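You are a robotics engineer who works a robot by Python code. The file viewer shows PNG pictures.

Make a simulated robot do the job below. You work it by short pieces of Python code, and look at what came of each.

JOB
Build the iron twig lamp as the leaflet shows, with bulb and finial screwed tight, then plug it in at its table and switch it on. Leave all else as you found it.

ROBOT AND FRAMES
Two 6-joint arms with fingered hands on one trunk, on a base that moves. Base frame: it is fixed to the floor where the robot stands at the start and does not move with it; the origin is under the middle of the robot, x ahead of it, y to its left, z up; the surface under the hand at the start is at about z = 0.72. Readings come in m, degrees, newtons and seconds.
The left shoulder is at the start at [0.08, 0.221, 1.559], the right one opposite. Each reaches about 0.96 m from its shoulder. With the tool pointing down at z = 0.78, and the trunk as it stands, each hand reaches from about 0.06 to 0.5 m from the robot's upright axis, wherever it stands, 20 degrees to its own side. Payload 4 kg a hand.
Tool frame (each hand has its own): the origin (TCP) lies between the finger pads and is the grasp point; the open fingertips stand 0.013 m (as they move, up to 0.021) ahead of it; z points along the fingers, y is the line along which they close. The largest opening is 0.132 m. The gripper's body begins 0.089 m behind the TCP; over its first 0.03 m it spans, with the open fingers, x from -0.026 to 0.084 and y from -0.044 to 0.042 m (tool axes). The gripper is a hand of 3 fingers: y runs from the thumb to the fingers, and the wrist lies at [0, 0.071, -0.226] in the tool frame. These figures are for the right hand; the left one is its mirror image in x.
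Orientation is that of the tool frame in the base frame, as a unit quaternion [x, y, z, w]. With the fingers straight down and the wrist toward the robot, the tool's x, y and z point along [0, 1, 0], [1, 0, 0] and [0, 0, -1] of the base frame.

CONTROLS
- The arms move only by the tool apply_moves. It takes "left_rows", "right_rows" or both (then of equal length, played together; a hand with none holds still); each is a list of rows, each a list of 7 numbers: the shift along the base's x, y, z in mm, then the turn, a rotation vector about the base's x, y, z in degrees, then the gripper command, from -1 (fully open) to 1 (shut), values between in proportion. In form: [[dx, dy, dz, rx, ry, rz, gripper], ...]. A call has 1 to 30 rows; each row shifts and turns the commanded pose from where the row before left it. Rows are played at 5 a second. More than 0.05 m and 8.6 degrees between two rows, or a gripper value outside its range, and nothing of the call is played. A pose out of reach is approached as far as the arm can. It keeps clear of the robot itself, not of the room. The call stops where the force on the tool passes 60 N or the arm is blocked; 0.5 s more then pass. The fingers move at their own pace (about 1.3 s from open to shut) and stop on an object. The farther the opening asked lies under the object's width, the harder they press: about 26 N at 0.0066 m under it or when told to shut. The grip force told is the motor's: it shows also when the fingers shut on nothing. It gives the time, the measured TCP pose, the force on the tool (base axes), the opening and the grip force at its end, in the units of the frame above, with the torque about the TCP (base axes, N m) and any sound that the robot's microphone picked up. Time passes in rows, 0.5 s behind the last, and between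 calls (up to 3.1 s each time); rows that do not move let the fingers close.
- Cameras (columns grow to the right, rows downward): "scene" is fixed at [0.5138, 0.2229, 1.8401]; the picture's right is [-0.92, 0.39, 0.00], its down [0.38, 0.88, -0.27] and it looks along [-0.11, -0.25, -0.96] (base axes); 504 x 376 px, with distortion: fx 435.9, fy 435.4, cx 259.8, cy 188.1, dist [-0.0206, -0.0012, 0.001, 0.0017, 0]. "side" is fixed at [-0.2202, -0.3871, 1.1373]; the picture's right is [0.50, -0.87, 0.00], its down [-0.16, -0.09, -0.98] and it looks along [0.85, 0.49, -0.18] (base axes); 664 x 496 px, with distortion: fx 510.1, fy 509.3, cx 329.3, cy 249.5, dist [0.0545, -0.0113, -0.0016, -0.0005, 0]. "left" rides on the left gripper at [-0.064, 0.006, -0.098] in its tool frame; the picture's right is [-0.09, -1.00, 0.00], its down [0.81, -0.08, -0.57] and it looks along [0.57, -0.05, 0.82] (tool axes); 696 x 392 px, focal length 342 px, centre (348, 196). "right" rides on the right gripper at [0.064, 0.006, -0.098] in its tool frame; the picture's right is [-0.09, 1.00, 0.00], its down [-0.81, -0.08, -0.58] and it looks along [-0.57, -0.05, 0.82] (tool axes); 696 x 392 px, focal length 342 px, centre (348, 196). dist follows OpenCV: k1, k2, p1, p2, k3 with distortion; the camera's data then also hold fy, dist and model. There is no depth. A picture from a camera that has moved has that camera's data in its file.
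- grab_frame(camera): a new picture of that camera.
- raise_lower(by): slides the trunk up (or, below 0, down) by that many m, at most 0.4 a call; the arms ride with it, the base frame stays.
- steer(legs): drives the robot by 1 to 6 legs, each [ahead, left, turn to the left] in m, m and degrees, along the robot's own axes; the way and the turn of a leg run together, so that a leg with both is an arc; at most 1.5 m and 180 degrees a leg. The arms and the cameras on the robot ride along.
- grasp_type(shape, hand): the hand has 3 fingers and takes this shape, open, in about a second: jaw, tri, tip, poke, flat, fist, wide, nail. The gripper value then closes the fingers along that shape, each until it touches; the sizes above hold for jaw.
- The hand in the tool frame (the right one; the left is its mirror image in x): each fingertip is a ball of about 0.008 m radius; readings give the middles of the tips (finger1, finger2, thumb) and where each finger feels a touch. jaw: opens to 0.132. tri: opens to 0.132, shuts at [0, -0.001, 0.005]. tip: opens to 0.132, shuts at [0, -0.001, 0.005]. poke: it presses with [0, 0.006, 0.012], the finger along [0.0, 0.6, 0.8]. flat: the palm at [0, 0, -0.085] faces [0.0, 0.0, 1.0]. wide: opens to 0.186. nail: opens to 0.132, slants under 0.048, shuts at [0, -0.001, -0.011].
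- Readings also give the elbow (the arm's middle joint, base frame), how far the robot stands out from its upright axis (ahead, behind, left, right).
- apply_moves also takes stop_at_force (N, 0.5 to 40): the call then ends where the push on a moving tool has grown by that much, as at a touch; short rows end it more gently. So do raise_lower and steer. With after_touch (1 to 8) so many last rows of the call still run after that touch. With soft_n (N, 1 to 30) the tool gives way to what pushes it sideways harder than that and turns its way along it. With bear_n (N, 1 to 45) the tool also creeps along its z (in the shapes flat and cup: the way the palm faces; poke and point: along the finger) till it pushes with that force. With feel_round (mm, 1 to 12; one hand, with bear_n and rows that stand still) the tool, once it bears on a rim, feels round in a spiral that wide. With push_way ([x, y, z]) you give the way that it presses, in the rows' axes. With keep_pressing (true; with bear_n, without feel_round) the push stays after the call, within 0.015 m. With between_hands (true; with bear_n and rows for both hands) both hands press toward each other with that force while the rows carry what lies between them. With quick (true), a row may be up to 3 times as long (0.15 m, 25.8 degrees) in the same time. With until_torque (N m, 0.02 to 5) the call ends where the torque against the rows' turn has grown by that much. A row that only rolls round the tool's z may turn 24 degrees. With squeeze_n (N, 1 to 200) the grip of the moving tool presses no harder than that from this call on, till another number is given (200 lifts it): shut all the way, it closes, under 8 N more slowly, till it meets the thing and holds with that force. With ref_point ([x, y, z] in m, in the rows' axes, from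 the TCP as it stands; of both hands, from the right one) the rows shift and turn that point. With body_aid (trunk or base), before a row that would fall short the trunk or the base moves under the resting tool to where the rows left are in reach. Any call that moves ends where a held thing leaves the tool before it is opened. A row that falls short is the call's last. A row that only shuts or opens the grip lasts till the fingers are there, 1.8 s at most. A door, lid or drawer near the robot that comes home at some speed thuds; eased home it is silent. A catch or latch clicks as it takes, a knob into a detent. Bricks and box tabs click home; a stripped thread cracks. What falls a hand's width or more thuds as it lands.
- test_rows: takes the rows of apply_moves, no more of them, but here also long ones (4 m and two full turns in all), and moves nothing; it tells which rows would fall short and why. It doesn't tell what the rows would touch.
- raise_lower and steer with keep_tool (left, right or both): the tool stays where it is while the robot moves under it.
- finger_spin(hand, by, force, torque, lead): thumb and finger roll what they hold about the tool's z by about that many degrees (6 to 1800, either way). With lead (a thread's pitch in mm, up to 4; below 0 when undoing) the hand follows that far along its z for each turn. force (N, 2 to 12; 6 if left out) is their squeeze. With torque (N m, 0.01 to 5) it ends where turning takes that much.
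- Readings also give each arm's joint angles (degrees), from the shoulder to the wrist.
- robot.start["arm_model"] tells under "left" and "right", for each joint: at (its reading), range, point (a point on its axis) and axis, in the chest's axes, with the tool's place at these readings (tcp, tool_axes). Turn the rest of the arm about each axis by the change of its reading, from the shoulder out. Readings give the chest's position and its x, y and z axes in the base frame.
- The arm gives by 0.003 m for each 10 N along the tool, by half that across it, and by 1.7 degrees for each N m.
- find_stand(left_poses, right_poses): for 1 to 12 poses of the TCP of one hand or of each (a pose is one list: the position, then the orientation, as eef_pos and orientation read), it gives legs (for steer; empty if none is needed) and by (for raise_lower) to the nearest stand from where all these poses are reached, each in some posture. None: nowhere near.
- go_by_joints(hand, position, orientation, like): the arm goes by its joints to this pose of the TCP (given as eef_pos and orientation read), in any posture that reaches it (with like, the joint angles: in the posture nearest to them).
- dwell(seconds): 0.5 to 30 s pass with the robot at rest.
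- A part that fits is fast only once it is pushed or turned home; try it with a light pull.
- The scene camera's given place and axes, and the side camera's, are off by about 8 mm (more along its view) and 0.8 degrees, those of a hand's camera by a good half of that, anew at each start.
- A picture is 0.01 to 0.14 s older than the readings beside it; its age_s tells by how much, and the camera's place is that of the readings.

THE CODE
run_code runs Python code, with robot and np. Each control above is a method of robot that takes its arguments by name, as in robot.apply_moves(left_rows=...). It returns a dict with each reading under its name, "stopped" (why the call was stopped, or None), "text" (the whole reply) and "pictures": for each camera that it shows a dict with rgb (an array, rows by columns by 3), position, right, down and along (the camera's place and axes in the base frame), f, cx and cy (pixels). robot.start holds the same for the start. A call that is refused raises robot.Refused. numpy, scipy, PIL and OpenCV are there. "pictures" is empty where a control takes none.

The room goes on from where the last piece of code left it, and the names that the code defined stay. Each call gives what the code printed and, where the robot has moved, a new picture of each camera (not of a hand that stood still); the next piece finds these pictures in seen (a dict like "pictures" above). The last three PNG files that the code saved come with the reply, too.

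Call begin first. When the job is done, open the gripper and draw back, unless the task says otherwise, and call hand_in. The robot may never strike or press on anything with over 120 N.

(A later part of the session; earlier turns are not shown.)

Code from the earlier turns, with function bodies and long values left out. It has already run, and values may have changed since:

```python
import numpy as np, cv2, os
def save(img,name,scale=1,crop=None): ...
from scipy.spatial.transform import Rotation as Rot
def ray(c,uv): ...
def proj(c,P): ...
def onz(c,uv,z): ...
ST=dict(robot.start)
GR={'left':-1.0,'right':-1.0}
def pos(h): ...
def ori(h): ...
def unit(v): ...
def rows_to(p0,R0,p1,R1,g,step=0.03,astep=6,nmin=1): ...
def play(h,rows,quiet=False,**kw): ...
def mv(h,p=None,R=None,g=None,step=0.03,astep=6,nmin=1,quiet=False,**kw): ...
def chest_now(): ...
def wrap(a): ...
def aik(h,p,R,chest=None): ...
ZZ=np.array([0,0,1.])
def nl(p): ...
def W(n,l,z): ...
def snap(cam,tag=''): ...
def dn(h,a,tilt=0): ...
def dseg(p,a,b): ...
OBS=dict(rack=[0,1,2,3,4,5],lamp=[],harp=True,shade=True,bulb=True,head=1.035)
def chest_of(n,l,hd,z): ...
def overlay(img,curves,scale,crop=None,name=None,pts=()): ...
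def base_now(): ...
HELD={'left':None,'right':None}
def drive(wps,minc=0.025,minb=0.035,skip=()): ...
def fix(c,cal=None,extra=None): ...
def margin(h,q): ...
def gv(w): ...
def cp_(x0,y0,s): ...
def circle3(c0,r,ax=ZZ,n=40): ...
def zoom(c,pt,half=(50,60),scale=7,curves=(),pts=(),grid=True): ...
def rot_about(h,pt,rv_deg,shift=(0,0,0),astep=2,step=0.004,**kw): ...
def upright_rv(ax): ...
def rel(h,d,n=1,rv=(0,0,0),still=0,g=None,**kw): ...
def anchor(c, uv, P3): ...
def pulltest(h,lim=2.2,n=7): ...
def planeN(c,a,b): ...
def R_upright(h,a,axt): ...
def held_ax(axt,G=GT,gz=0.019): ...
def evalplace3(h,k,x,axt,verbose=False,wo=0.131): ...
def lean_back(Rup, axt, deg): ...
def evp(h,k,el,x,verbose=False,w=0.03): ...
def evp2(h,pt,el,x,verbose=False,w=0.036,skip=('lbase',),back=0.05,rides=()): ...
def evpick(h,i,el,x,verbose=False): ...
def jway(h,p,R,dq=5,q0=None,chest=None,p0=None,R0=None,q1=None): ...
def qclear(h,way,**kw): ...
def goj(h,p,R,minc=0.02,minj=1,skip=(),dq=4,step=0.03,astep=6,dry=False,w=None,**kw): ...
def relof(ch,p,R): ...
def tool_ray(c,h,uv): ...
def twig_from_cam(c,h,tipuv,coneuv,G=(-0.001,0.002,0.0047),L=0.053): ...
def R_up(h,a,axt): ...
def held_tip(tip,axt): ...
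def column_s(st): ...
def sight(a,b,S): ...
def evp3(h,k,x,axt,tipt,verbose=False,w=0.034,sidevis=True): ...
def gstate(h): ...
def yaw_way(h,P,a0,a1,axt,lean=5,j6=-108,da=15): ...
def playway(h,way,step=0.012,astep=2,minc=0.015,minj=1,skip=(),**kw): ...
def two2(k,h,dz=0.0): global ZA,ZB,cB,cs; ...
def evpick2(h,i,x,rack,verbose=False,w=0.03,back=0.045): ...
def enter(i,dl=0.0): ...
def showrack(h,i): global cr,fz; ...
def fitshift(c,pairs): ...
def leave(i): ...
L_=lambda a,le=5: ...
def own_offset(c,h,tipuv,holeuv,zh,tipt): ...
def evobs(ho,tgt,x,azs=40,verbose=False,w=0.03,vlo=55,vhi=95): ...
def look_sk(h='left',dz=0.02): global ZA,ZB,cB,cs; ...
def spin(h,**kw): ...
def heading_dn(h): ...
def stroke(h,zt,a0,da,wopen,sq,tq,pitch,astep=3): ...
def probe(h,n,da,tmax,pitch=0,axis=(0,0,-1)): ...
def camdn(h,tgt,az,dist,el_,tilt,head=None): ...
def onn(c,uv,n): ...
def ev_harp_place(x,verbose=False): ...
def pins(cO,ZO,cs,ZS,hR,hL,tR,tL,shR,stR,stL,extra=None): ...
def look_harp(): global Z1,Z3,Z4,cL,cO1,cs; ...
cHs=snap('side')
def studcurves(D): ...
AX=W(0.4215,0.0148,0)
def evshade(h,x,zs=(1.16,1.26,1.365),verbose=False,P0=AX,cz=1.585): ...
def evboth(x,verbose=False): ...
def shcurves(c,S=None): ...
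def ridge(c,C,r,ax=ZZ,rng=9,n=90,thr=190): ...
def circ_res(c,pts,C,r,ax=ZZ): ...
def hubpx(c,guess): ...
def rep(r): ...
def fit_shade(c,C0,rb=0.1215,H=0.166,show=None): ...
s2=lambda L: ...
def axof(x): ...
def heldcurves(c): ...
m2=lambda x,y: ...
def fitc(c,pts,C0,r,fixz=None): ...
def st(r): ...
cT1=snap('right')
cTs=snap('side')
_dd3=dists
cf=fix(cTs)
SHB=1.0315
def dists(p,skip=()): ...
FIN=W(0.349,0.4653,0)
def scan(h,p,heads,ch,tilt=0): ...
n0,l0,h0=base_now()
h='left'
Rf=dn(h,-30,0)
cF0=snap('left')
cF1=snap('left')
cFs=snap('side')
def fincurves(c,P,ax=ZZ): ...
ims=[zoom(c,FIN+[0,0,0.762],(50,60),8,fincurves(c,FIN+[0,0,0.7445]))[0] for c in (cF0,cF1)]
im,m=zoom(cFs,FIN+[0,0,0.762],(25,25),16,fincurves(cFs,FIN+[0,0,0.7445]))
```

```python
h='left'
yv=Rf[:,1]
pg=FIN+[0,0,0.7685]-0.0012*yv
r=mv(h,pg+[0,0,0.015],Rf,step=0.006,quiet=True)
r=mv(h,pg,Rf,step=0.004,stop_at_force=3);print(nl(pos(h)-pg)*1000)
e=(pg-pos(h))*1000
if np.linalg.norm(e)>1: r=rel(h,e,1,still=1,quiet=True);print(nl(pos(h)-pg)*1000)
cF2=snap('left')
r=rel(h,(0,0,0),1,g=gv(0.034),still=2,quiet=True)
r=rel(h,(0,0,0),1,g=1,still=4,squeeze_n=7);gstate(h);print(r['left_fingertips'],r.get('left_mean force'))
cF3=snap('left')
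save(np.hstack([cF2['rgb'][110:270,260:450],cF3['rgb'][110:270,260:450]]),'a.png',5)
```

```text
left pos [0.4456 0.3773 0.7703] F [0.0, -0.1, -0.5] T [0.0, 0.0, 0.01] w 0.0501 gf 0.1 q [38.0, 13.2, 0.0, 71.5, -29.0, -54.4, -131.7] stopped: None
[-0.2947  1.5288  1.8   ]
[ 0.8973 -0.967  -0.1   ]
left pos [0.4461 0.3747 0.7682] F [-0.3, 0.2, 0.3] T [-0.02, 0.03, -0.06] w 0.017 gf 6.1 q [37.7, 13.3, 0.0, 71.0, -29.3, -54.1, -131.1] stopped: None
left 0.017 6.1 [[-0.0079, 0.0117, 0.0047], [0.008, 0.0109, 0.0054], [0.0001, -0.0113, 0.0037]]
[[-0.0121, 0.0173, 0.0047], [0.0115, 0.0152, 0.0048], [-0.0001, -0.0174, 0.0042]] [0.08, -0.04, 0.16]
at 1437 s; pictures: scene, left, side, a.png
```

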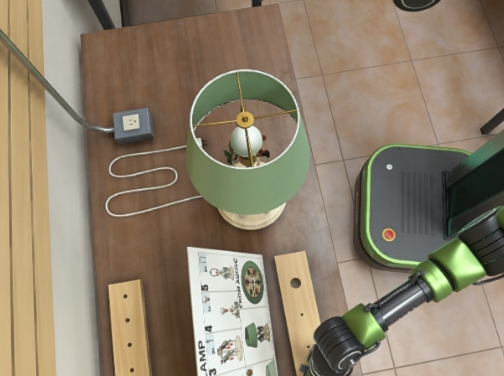

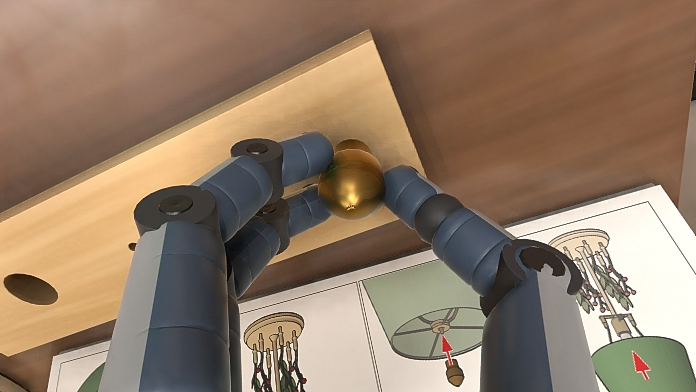

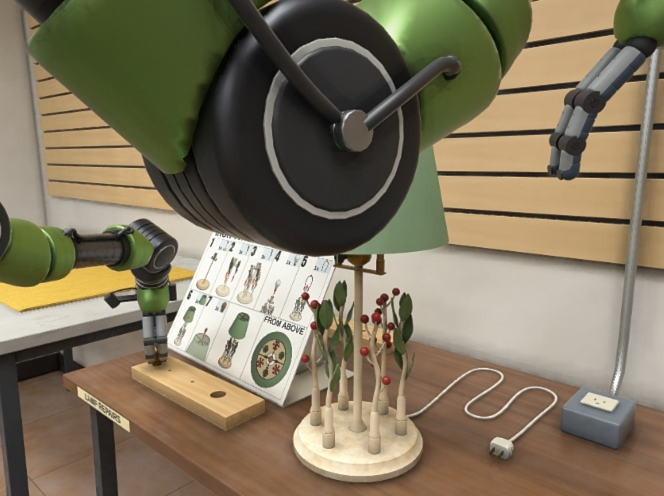

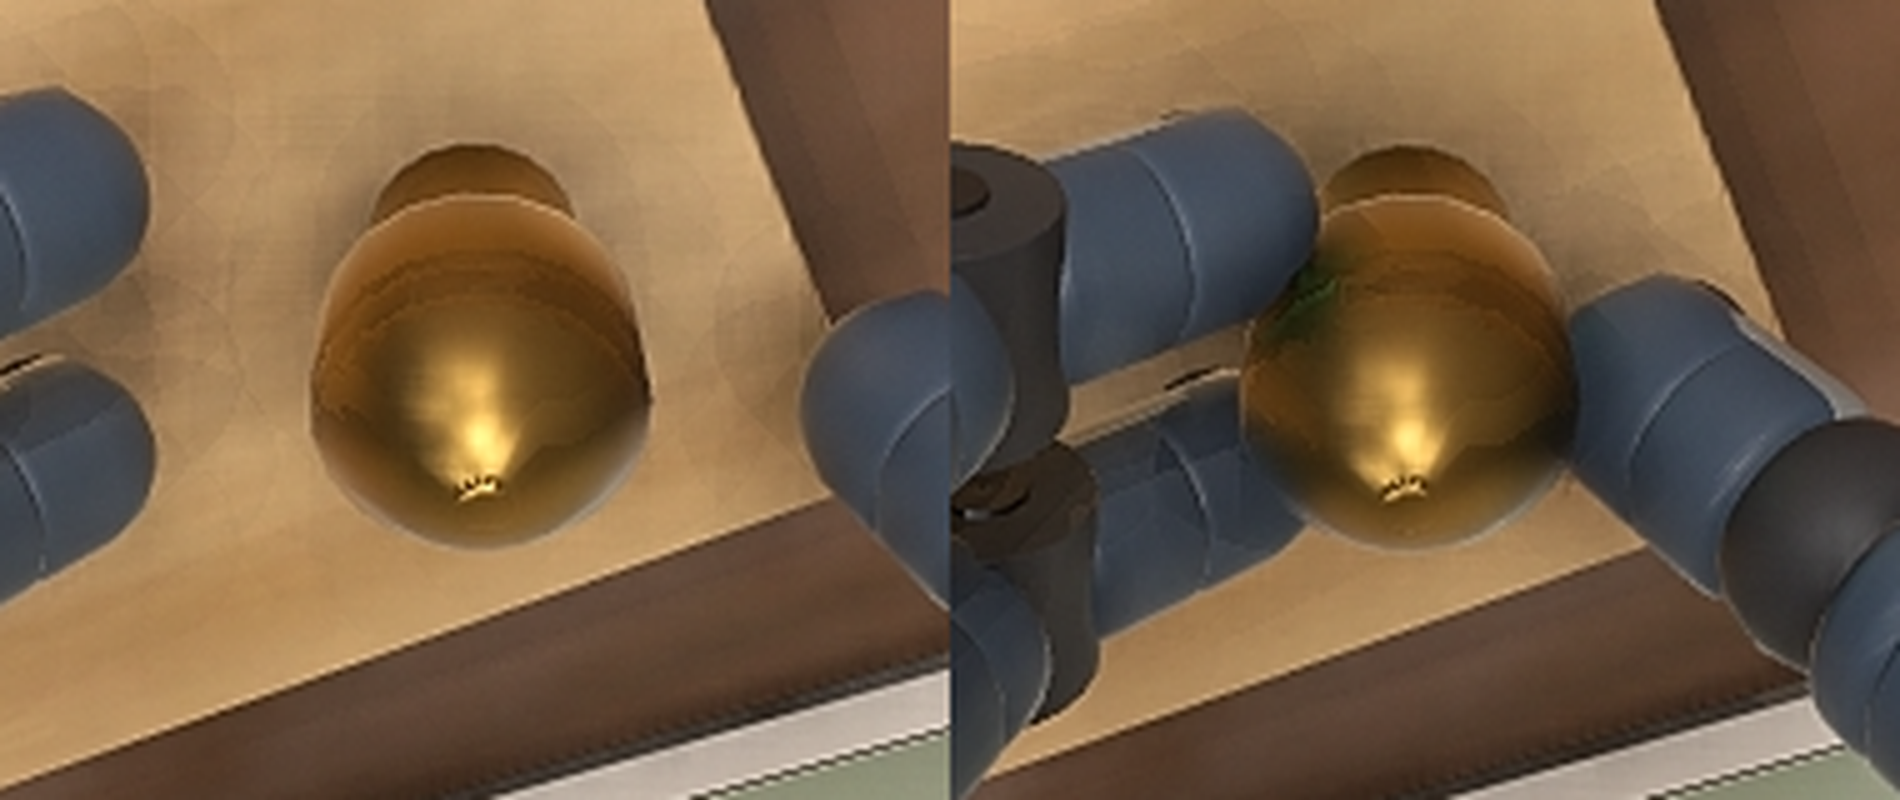

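```python
h='left'
r=rel(h,(0,0,0),1,g=1,still=2,squeeze_n=10,quiet=True);gstate(h)
for i in range(3):
    r=rel(h,(0,0,4),2,still=2,quiet=True);print(r.get('left_mean force'),r['stopped'],r.get('heard'))
r=rel(h,(0,0,30),4,still=1);gstate(h)
cF4=snap('left');cs=snap('side')
save(np.hstack([cF3['rgb'][110:270,260:450],cF4['rgb'][110:270,260:450]]),'a.png',5)
im,m=zoom(cs,pos(h),(25,25),16);save(im,'b.png')
```

```text
left 0.0173 10.2 [[-0.008, 0.0121, 0.005], [0.0082, 0.0093, 0.0048], [0.0002, -0.0111, 0.0038]]
[-0.12, 0.03, -0.35] None None
[0.19, 0.04, -0.09] None None
[-0.09, -0.06, 0.34] None None
left pos [0.445  0.3746 0.8084] F [0.3, 0.0, -0.4] T [0.04, 0.02, 0.02] w 0.0173 gf 10.1 q [37.8, 12.2, 0.0, 79.5, -27.1, -60.6, -135.3] stopped: None
left 0.0173 10.1 [[-0.0074, 0.0118, 0.0045], [0.0076, 0.0101, 0.0051], [0.0001, -0.0109, 0.0038]]
crop origin 129 306 scale 16
at 1442 s; pictures: scene, left, side, a.png, b.png
```

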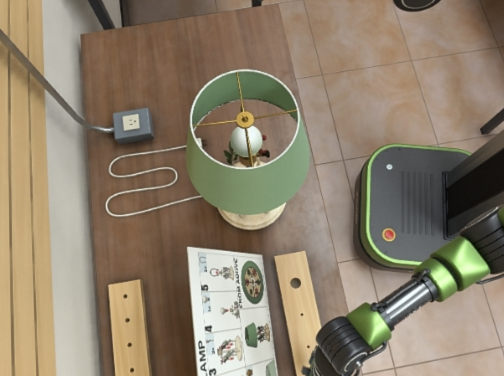

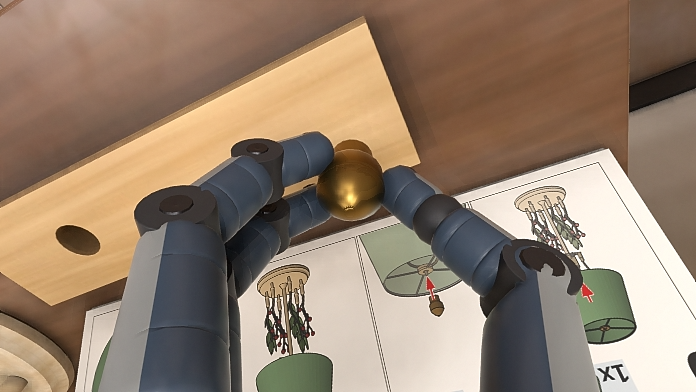

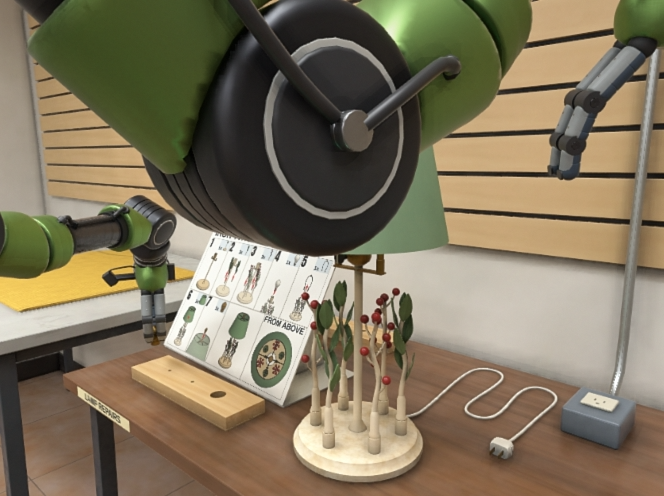

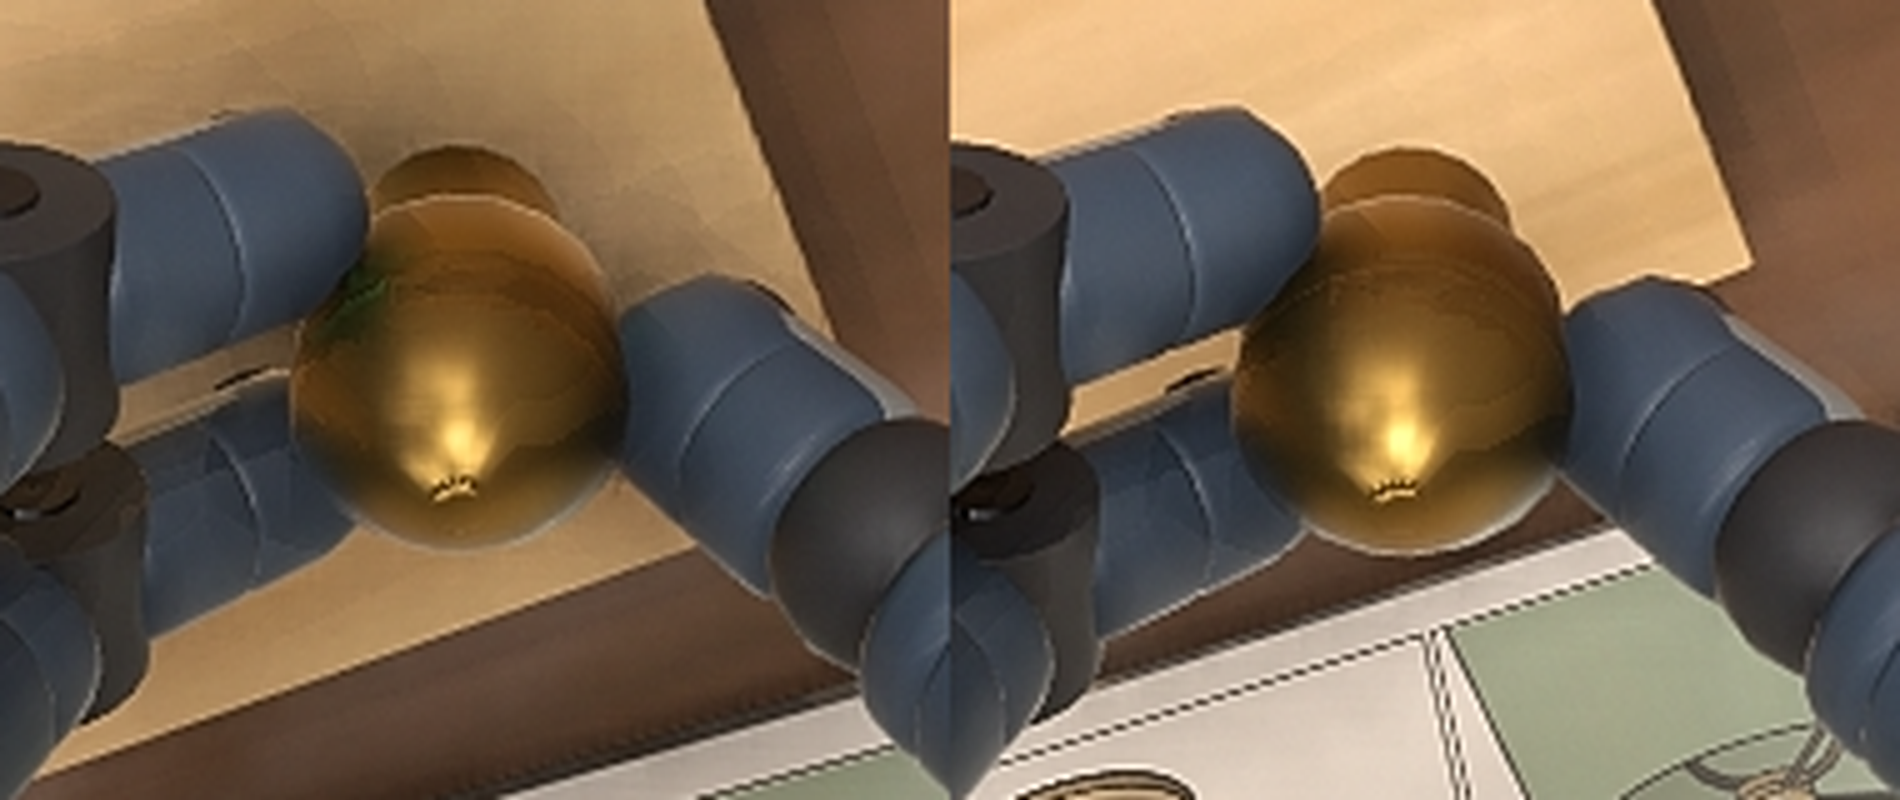

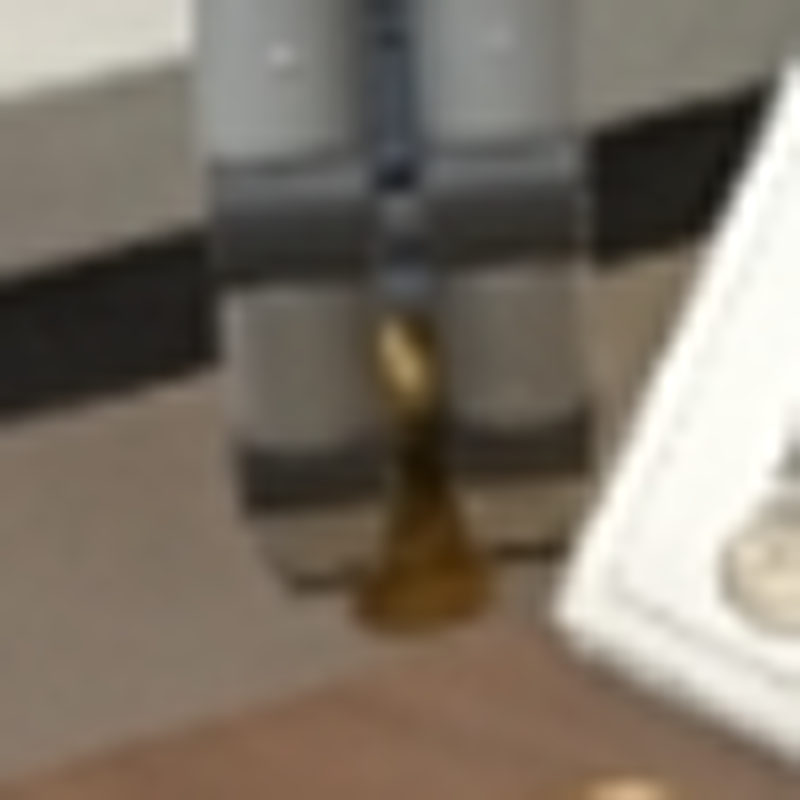

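```python
h='left'
def fin_in_hand(c,foot_px,tip_px,zf=0.0237):
    cf=fix(c);R=c['tR'];p=c['tp']
    def at(uv,zt):
        o,v=ray(cf,uv);o=R.T@(o-p);v=R.T@v;return o+v*(zt-o[2])/v[2]
    f=at(foot_px,zf);cam=R.T@(cf['position']-p);d=unit((f-cam)*[1,1,0]);f=f+d*0.0085
    return f,at(tip_px,zf-0.0365)
z5=cp_(260,110,5)
f0,t0=fin_in_hand(cF2,z5(473,143),z5(478,492),0.7684-0.7445);print(f0,t0)
f1,t1=fin_in_hand(cF4,z5(463,148),z5(444,494));print(f1,t1)
FAX=unit((t1-f1)-((t0-f0)-cF2['tR'].T@ZZ*0.0365));FFT=f1;print('axis in tool',FAX)
HELD['left']=np.array([[*(FFT+FAX*0.006),0.009],[*(FFT+FAX*0.021),0.013]])
r=playway(h,[(W(0.33,0.43,1.0),dn(h,-35,0))],step=0.025)
drive([(*base_now(),float(ST['trunk travel left (down, up)'][1]-0.003))])
def Rfin(a):
    R0=dn('left',a,0);return Rot.from_rotvec(upright_rv(R0@FAX),degrees=True).as_matrix()@R0
RF=Rfin(-55)
r=playway(h,[(W(0.34,0.28,1.27),dn(h,-50,0)),(AX+[0,0,1.27]-(RF@FFT)*[1,1,0],RF)],step=0.02)
r=playway(h,[(AX+[0,0,1.202+0.03]-RF@FFT,RF)],step=0.006)
cL0=snap('left');cs=snap('side')
im,m=zoom(cL0,AX+[0,0,1.22],(70,80),7,[proj(fix(cL0),circle3(AX+[0,0,z],r_)) for z,r_ in((1.193,0.0145),(1.202,0.002))]+fincurves(cL0,pos(h)+ori(h)@FFT,ori(h)@FAX));save(im,'a.png')
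```

```text
[-0.0014  0.0012  0.0239] [-0.0015  0.0019 -0.0126]
[-0.0004  0.0012  0.0237] [-0.0004  0.0031 -0.0128]
axis in tool [ 0.0043  0.0298 -0.9995]
-> [0.33 0.43 1.  ] q [  35.   13.    0.  110.  -22.  -89. -151.] jm 21 jump 3 | body 0.141 ('leaflet', 1) | fing 0.064 ('partsboard', 0) | held 0.051 ('partsboard', 0)
  clear 0.051 jm 21
left pos [0.4184 0.3453 0.9996] F [0.3, -0.5, -0.4] T [-0.02, 0.02, 0.01] w 0.0173 gf 10.0 q [35.3, 13.3, 0.0, 111.1, -21.3, -89.9, -151.9] stopped: None
  drive [ -0.2497   0.0357 -15.4      0.163 ] base 0.162 [('0.213', 'leaflet', 36), ('0.184', 'lshade', 18), ('0.394', 'rear', 3)]
base [ -0.25    0.036 -15.4  ] chest z 1.5836
  -> [0.423 0.016 1.27 ] q [ -12.   37.    0.   93.  -35. -106. -135.] jm 6 jump 2 | body 0.148 ('lharp', 0) | fing 0.052 ('lharp', 0) | held 0.037 ('lharp', 0)
  clear 0.037 jm 6
left pos [ 0.4144 -0.079   1.2714] F [0.2, -0.7, 0.0] T [0.04, 0.02, 0.03] w 0.0165 gf 10.5 q [-11.8, 36.6, 0.0, 94.3, -34.8, -107.1, -135.3] stopped: None
-> [0.423 0.016 1.256] q [ -12.   36.    0.   92.  -34. -105. -134.] jm 9 jump 2 | body 0.133 ('lharp', 0) | fing 0.040 ('lharp', 16) | held 0.023 ('lharp', 0)
  clear 0.023 jm 9
left pos [ 0.4168 -0.0783  1.2547] F [-0.4, 0.2, -0.1] T [0.01, 0.02, -0.01] w 0.0164 gf 10.0 q [-11.7, 35.5, 0.0, 93.4, -34.3, -105.2, -134.5] stopped: None
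crop origin 279 65 scale 7
at 1454 s; pictures: scene, right, left, side, a.png
```

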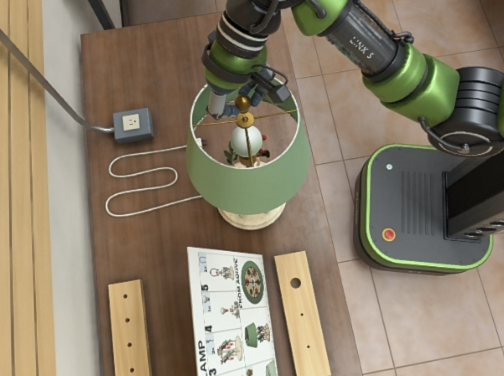

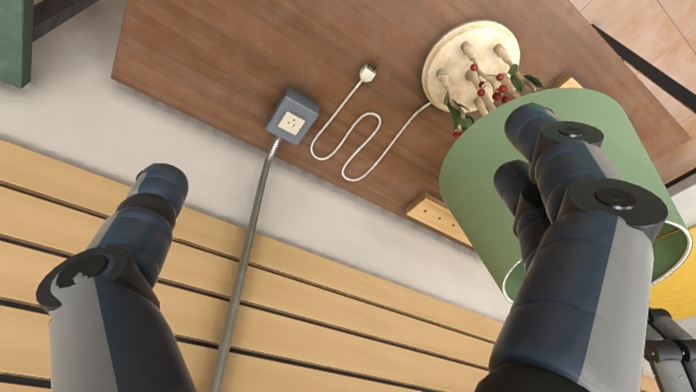

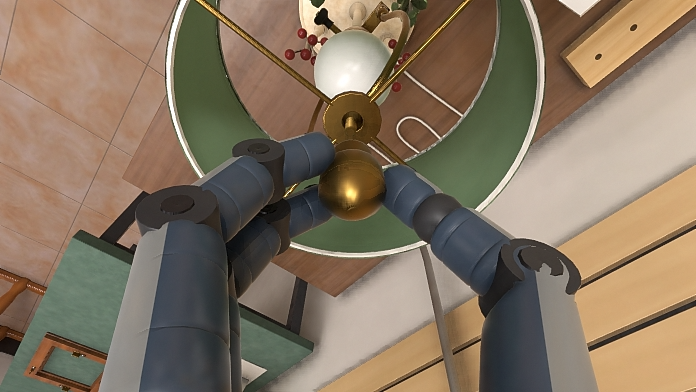

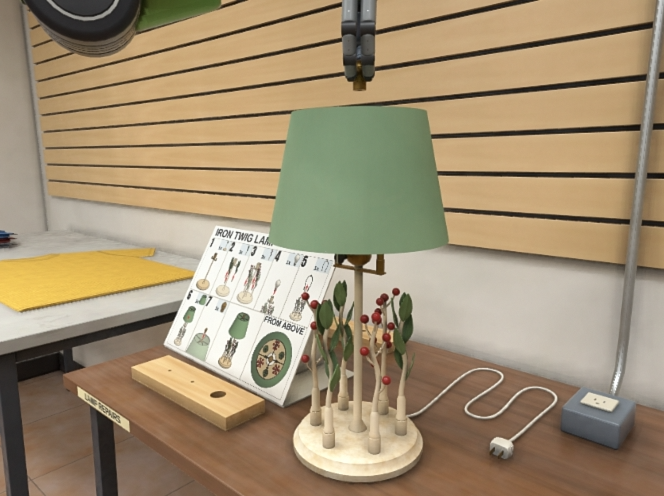

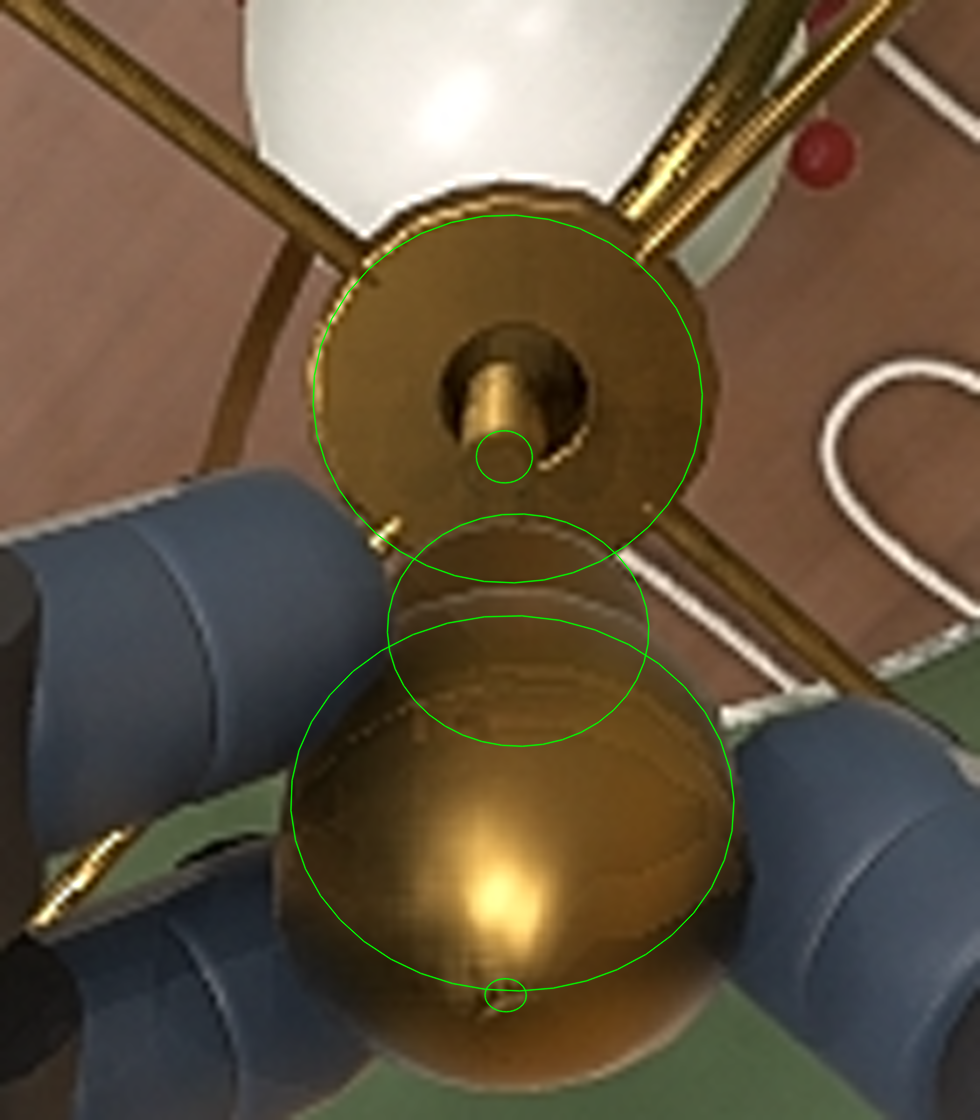

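```python
h='left'
print('foot',nl(pos(h)+ori(h)@FFT),'axis',nl(ori(h)@FAX))
tipL=onz(fix(cL0),cp_(279,65,7)(503,460),1.202);print('stud tip by left cam',nl(tipL))
csA=anchor(cHs,cp_(320,81,9)(360,287),W(0.4215,0.0148,1.2015))
def sideview(name):
    cs=snap('side')
    F_=pos(h)+ori(h)@FFT;ax=ori(h)@FAX
    cu=[proj(csA,np.array([AX+[0,0,1.19],AX+[0,0,1.30]])),proj(csA,circle3(F_,0.008,ax))]
    save(overlay(cs['rgb'],cu,14,(330,55,390,120)),name);return cs
cs=sideview('a.png')
```

```text
foot [0.4219 0.0167 1.2311] axis [ 0.0048 -0.0009  1.    ]
stud tip by left cam [0.4216 0.0146 1.202 ]
at 1454 s; pictures: a.png
```

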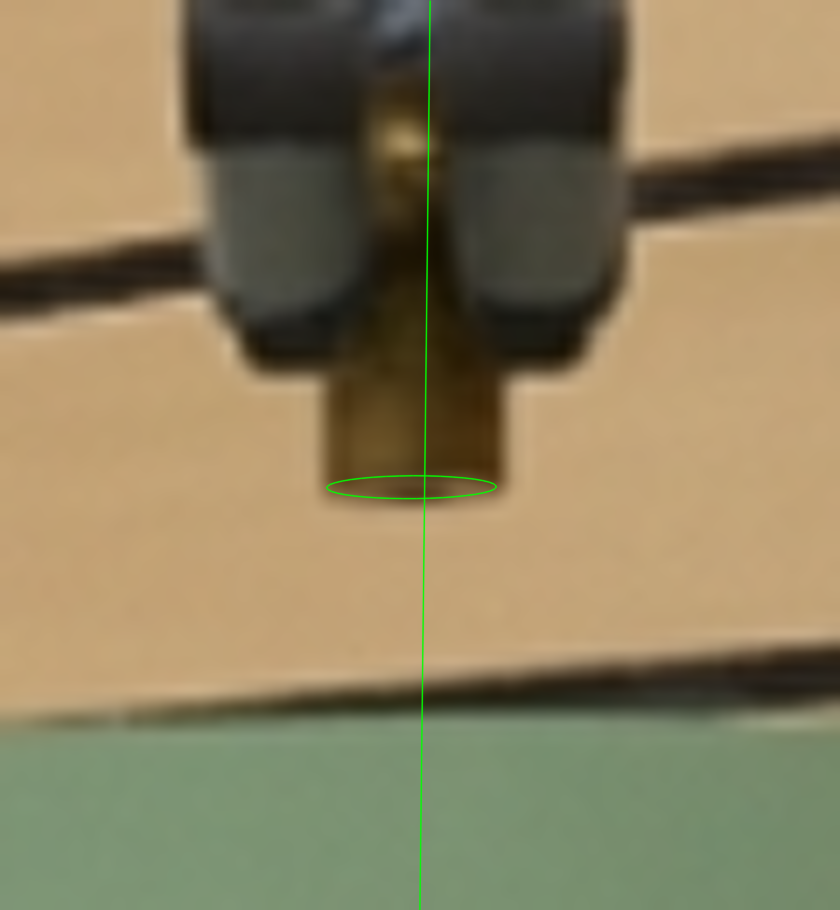

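```python
h='left'
STUD=W(0.4215,0.0149,0)
def foot(): return pos('left')+ori('left')@FFT
def stl(r):
    F=np.array(r.get('left_mean force') or r['left_contact_force'])
    print('foot',np.round(nl(foot()),4),'F nl',np.round(nl(F),2),'Tz',r['left_torque'][2],'w',r['left_width'],r['stopped'] and 'stopped',r.get('heard'));return F
r=rel(h,(STUD+[0,0,1.210]-foot())*1000,6,still=2,quiet=True);stl(r)
for i in range(12):
    e=(STUD-foot())*1000*np.array([1,1,0]);e=e*0.6*(np.linalg.norm(e)>0.7)*(foot()[2]>1.2025)
    r=rel(h,e+[0,0,-1.5],1,still=3,quiet=True);F=stl(r)
    if F[2]>1.2: break
cL1=snap('left');im,m=zoom(cL1,foot(),(60,60),7);save(im,'a.png')
cs=sideview('b.png')
```

```text
foot [0.4216 0.0147 1.2107] F nl [-0.08 -0.15 -0.39] Tz -0.02 w 0.0163 None None
foot [0.4223 0.0143 1.2089] F nl [-0.1  -0.24 -0.38] Tz -0.02 w 0.0163 None None
foot [0.421  0.0156 1.2082] F nl [-0.02 -0.23 -0.41] Tz 0.01 w 0.0163 None None
foot [0.423  0.0151 1.2071] F nl [ 0.08  0.14 -0.27] Tz -0.03 w 0.0163 None None
foot [0.4214 0.0148 1.2051] F nl [-0.3   0.11 -0.69] Tz -0.03 w 0.0163 None None
foot [0.4213 0.0136 1.2026] F nl [ 0.    0.11 -0.53] Tz 0.01 w 0.0163 None None
foot [0.4217 0.0157 1.2025] F nl [ 0.08  0.36 -0.7 ] Tz -0.03 w 0.0163 None None
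foot [0.422  0.0158 1.2   ] F nl [ 0.66  0.16 -0.68] Tz -0.03 w 0.0163 None None
foot [0.4203 0.0146 1.1985] F nl [-0.04 -0.18 -1.12] Tz 0.01 w 0.0162 None pop
foot [0.4202 0.0144 1.198 ] F nl [ 0.14 -0.25  2.41] Tz 0.03 w 0.0168 None None
crop origin 292 96 scale 7
at 1464 s; pictures: scene, left, side, a.png, b.png
```

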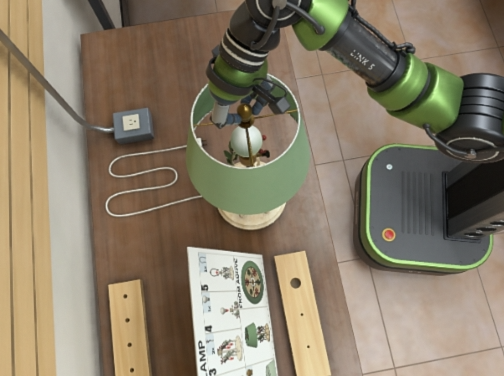

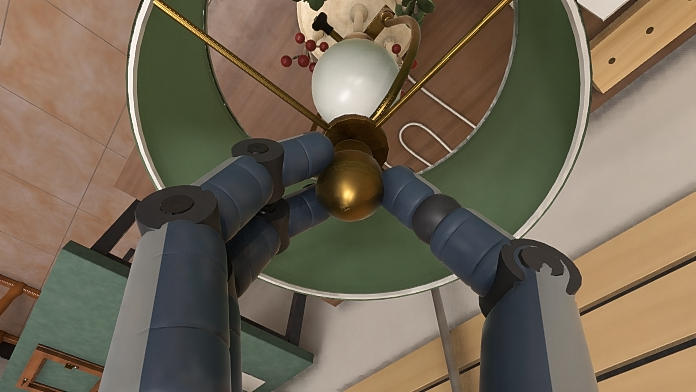

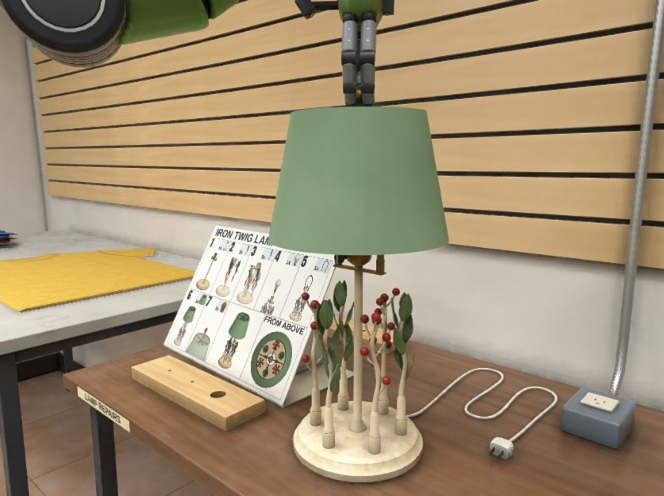

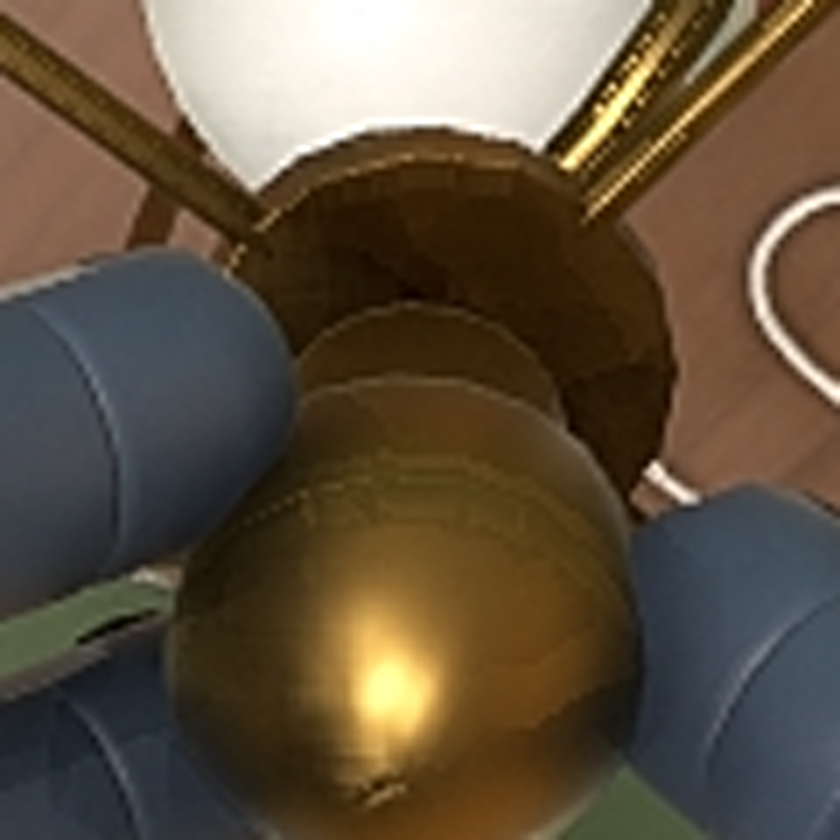

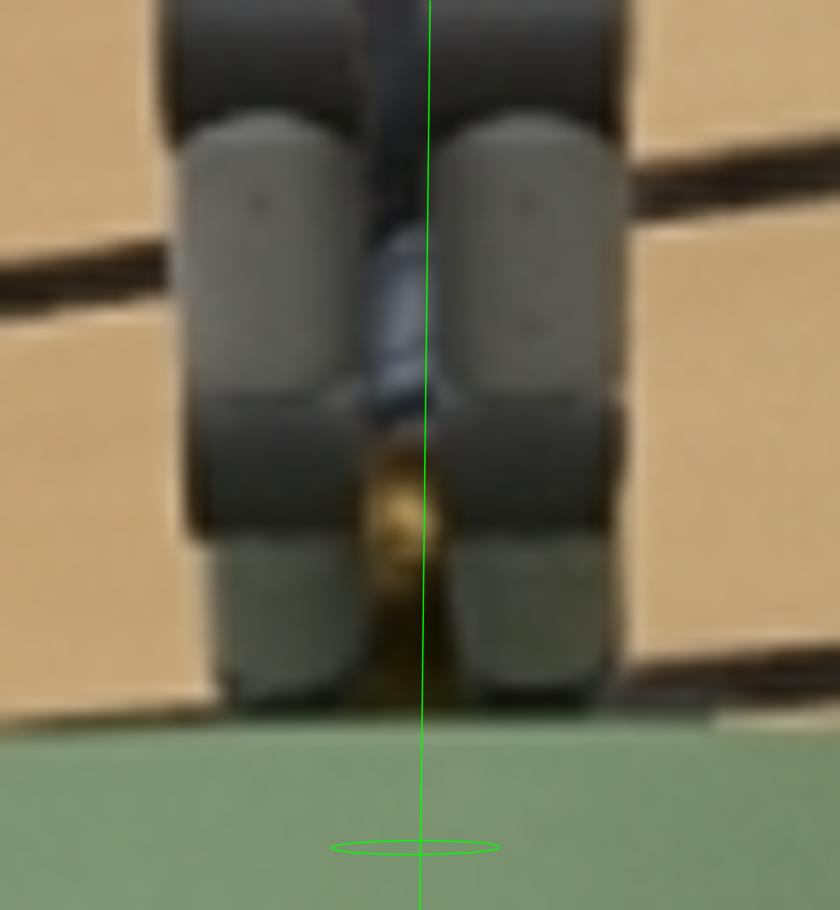

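```python
h='left'
for i in range(5):
    r=rot_about(h,foot(),(0,0,-8),(0,0,-0.00005),astep=4,quiet=True)
    r=rel(h,(0,0,0),1,still=2,quiet=True);stl(r);print('   heading %.1f'%heading_dn(h),ST['left_joint angles'])
    if r['left_torque'][2]>0.15: break
cL2=snap('left');im,m=zoom(cL2,foot(),(60,70),7);save(im,'a.png')
```

```text
foot [0.4207 0.0146 1.198 ] F nl [-0.09 -1.07  2.87] Tz 0.03 w 0.0168 None None
   heading -62.9 [-11.3, 31.7, 0.0, 93.6, -30.2, -98.4, -138.0]
foot [0.4208 0.0155 1.1989] F nl [-0.24 -1.32  2.4 ] Tz 0.01 w 0.0168 None None
   heading -71.2 [-10.7, 31.0, 0.0, 94.9, -25.9, -95.8, -144.8]
foot [0.4211 0.0139 1.1987] F nl [-0.24 -0.65  2.61] Tz 0.05 w 0.0168 None None
   heading -78.9 [-10.1, 30.3, 0.0, 96.0, -21.5, -93.7, -151.3]
foot [0.4214 0.0136 1.1985] F nl [-0.03 -0.17  2.65] Tz 0.02 w 0.0166 None None
   heading -87.1 [-9.2, 29.6, 0.0, 97.2, -16.3, -91.5, -158.3]
foot [0.4213 0.0145 1.1983] F nl [ 0.3  -0.57  2.45] Tz 0.0 w 0.0166 None None
   heading -95.2 [-8.4, 29.2, 0.0, 97.9, -11.1, -90.2, -165.4]
crop origin 293 86 scale 7
at 1472 s; pictures: scene, left, side, a.png
```

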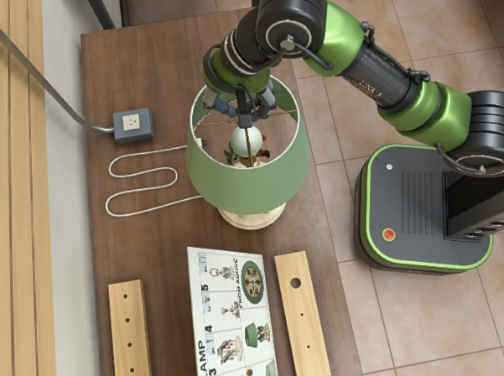

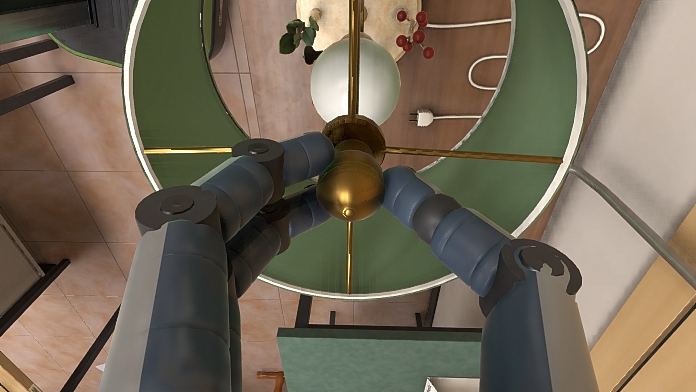

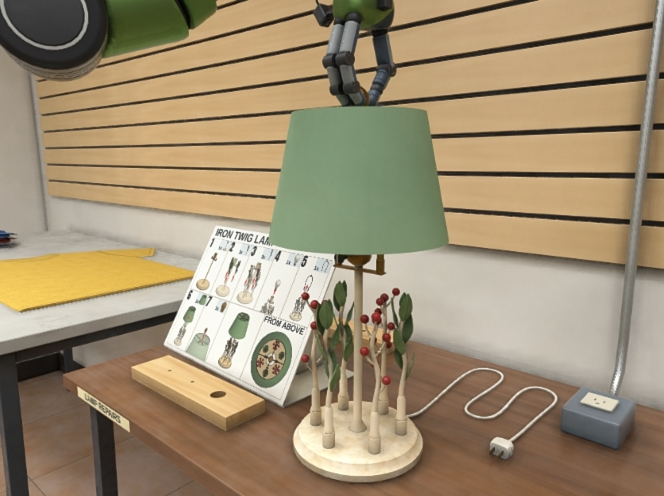

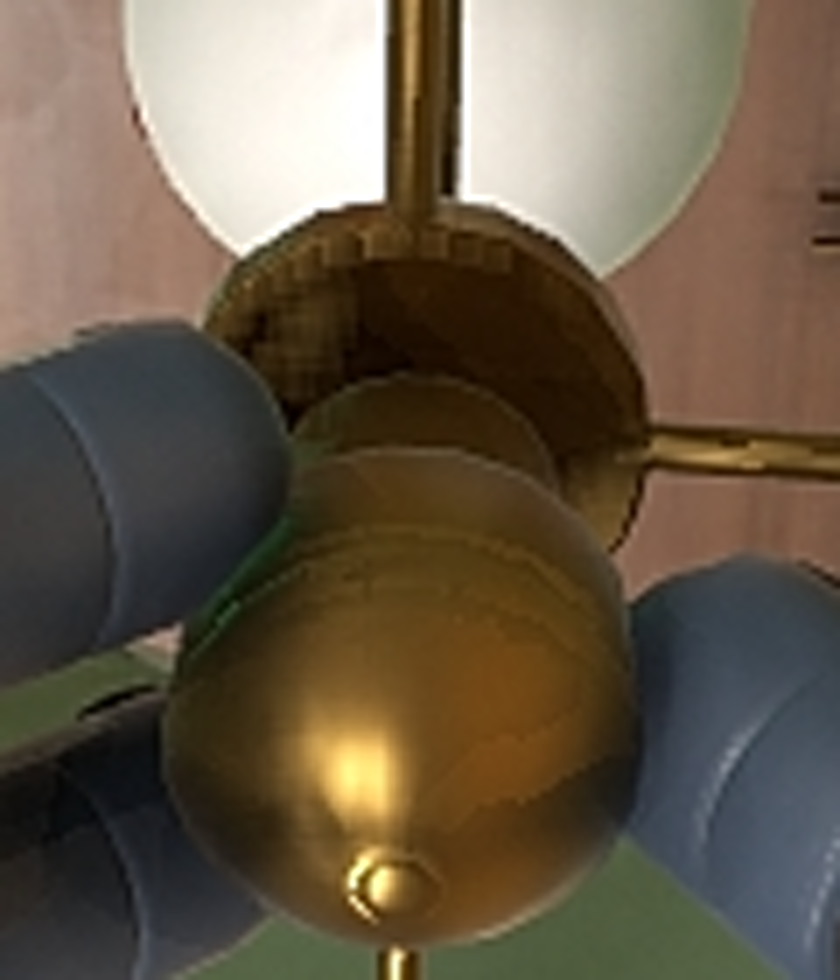

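```python
h='left'
ZF=pos(h)[2]+0.0008;print(ZF)
def fpose(a,z): R=dn('left',a,0);return STUD+[0,0,z]-0.0015*R[:,1],R
TURN=40
def fstroke(zt,a0=-33,a1=-96,sq=10,tq=0.09,push=0.8,pitch=1.5,look=False,astep=3.5):
    global TURN
    h='left'
    rel(h,(0,0,0),1,g=gv(0.029),still=0,quiet=True)
    c=snap('left') if look else None
    ac=heading_dn(h)
    rows=[];pp,RR=pos(h),ori(h)
    for a in np.linspace(ac,a0,9)[1:]:
        p1,R1=fpose(a,zt);rows+=rows_to(pp,RR,p1,R1,GR[h],0.01,8.4);pp,RR=p1,R1
    play(h,rows+[[0,0,0,0,0,0,GR[h]]],quiet=True)
    e=(pp-pos(h))*1000
    if np.linalg.norm(e)>1.2: rel(h,e*0.8,1,still=1,quiet=True)
    r=rel(h,(0,0,0),1,g=1,still=1,squeeze_n=sq,quiet=True)
    r=rel(h,(0,0,-push),1,still=2,quiet=True);F0=r.get('left_mean force');w0=r['left_width'];h0=heading_dn(h)
    n=int(np.ceil((a0-a1)/astep))
    r=play(h,[[0,0,-pitch*(a0-a1)/360/n,0,0,-(a0-a1)/n,1]]*n,until_torque=tq,ref_point=[float(v) for v in 0.0015*ori(h)[:,1]],quiet=True)
    d=wrap(h0-heading_dn(h));TURN+=d
    print('w',w0,'F0',np.round(F0,1),'turned %.0f total %.0f'%(d,TURN),'Tz',r['left_torque'][2],'F',r['left_contact_force'],'z %.4f'%pos(h)[2],r['stopped'],r.get('heard'))
    return r,c
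LOOK=[]
for i in range(3):
    r,c=fstroke(ZF,look=True);LOOK.append(c)
    if r['stopped']: break
save(np.hstack([c['rgb'][95:235,295:410] for c in LOOK]),'a.png',5.5)
```

```text
1.2227
w 0.0169 F0 [-0.5 -0.8 -0.2] turned 63 total 103 Tz -0.02 F [-0.1, -0.2, 0.1] z 1.2221 None None
w 0.0162 F0 [0.2 0.7 0.5] turned 63 total 166 Tz 0.02 F [-0.3, -0.5, -0.1] z 1.2213 None None
w 0.0181 F0 [0.4 0.5 0.2] turned 63 total 229 Tz 0.04 F [-0.2, -0.1, 0.3] z 1.2220 None None
at 1501 s; pictures: scene, side, a.png
```

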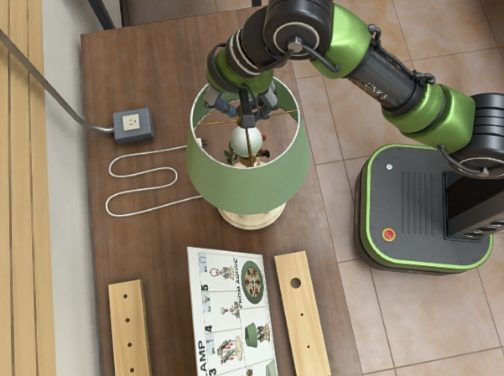

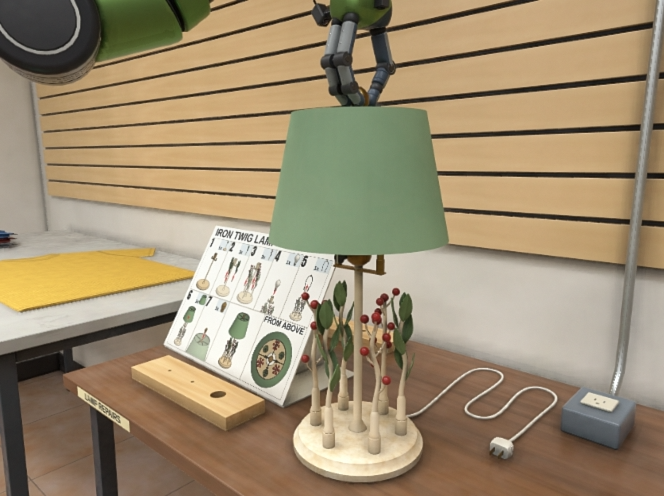

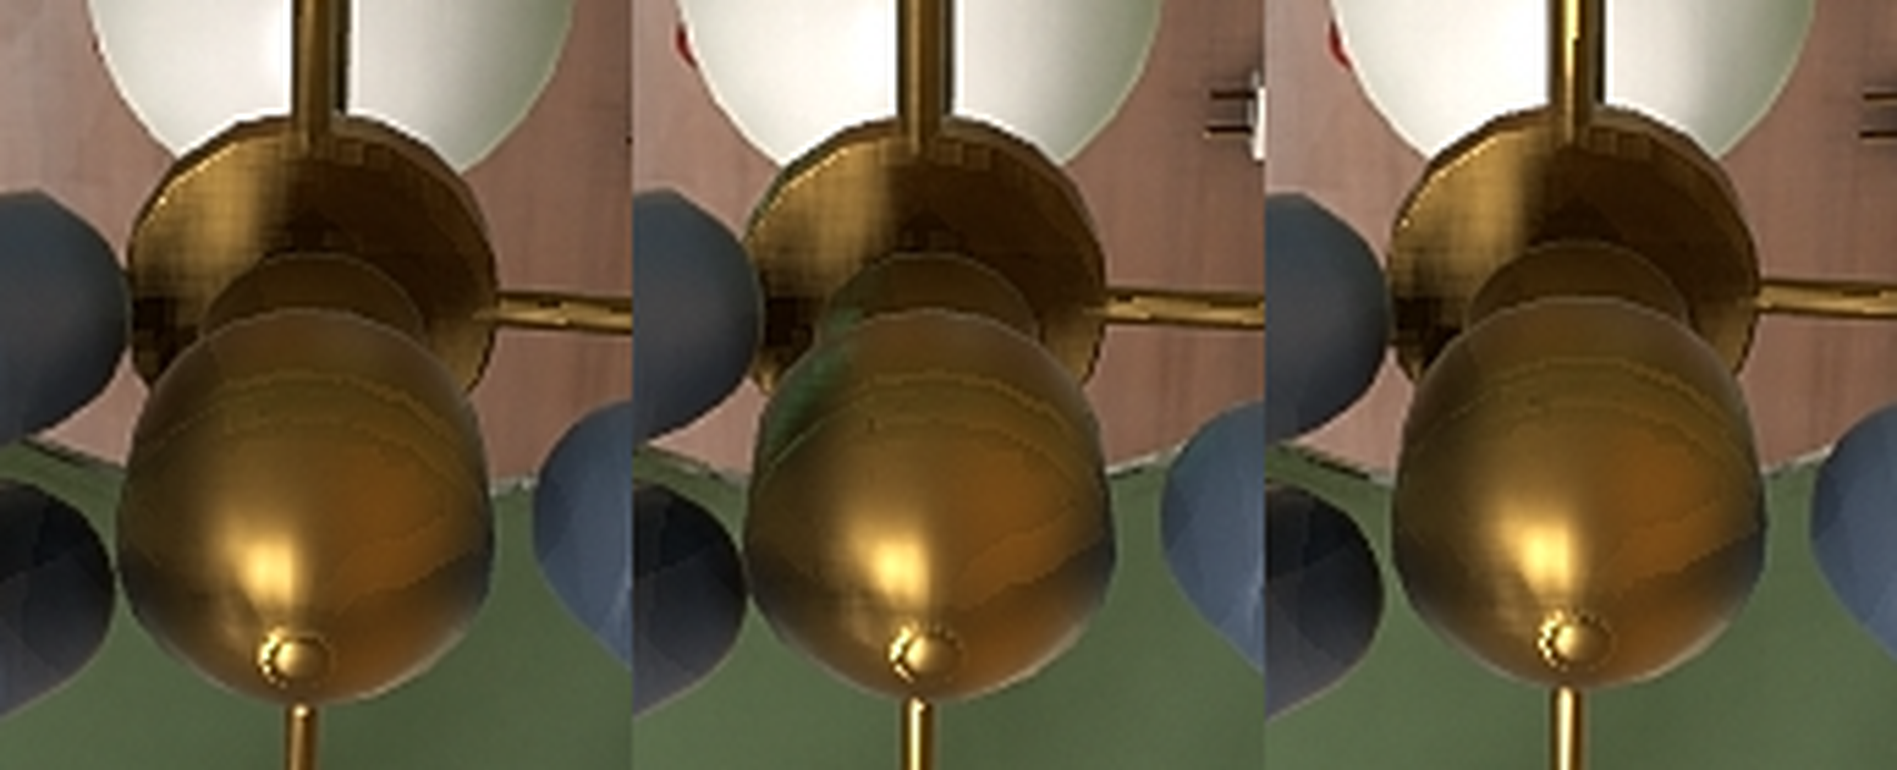

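```python
h='left'
for i in range(6):
    r,c=fstroke(ZF-0.0003*i*0.6,push=1.3,look=True);LOOK.append(c)
    if r['stopped']: break
def strip(cs): 
    return np.hstack([c['rgb'][95:235,305:400] for c in cs])
save(strip([LOOK[0],LOOK[4],LOOK[-1]]),'a.png',6.5)
```

```text
w 0.0196 F0 [-0.2  0.6  1.4] turned 63 total 292 Tz 0.03 F [0.0, -1.3, 2.5] z 1.2218 None None
w 0.0161 F0 [0.  0.2 1.5] turned 63 total 354 Tz 0.03 F [0.3, -1.3, 3.3] z 1.2217 None None
w 0.0189 F0 [-0.1  0.   0.5] turned 63 total 417 Tz 0.04 F [-0.2, 0.4, 0.0] z 1.2212 None None
w 0.0167 F0 [-0.2  0.4  1.4] turned 63 total 480 Tz 0.03 F [0.0, -0.8, 3.0] z 1.2214 None None
w 0.0169 F0 [-0.1 -0.2  0.9] turned 63 total 543 Tz 0.04 F [0.1, -1.8, 3.6] z 1.2210 None None
w 0.0177 F0 [-0.1 -0.1  0.7] turned 63 total 606 Tz 0.04 F [-1.3, 1.5, 2.2] z 1.2207 None None
at 1562 s; pictures: scene, side, a.png
```

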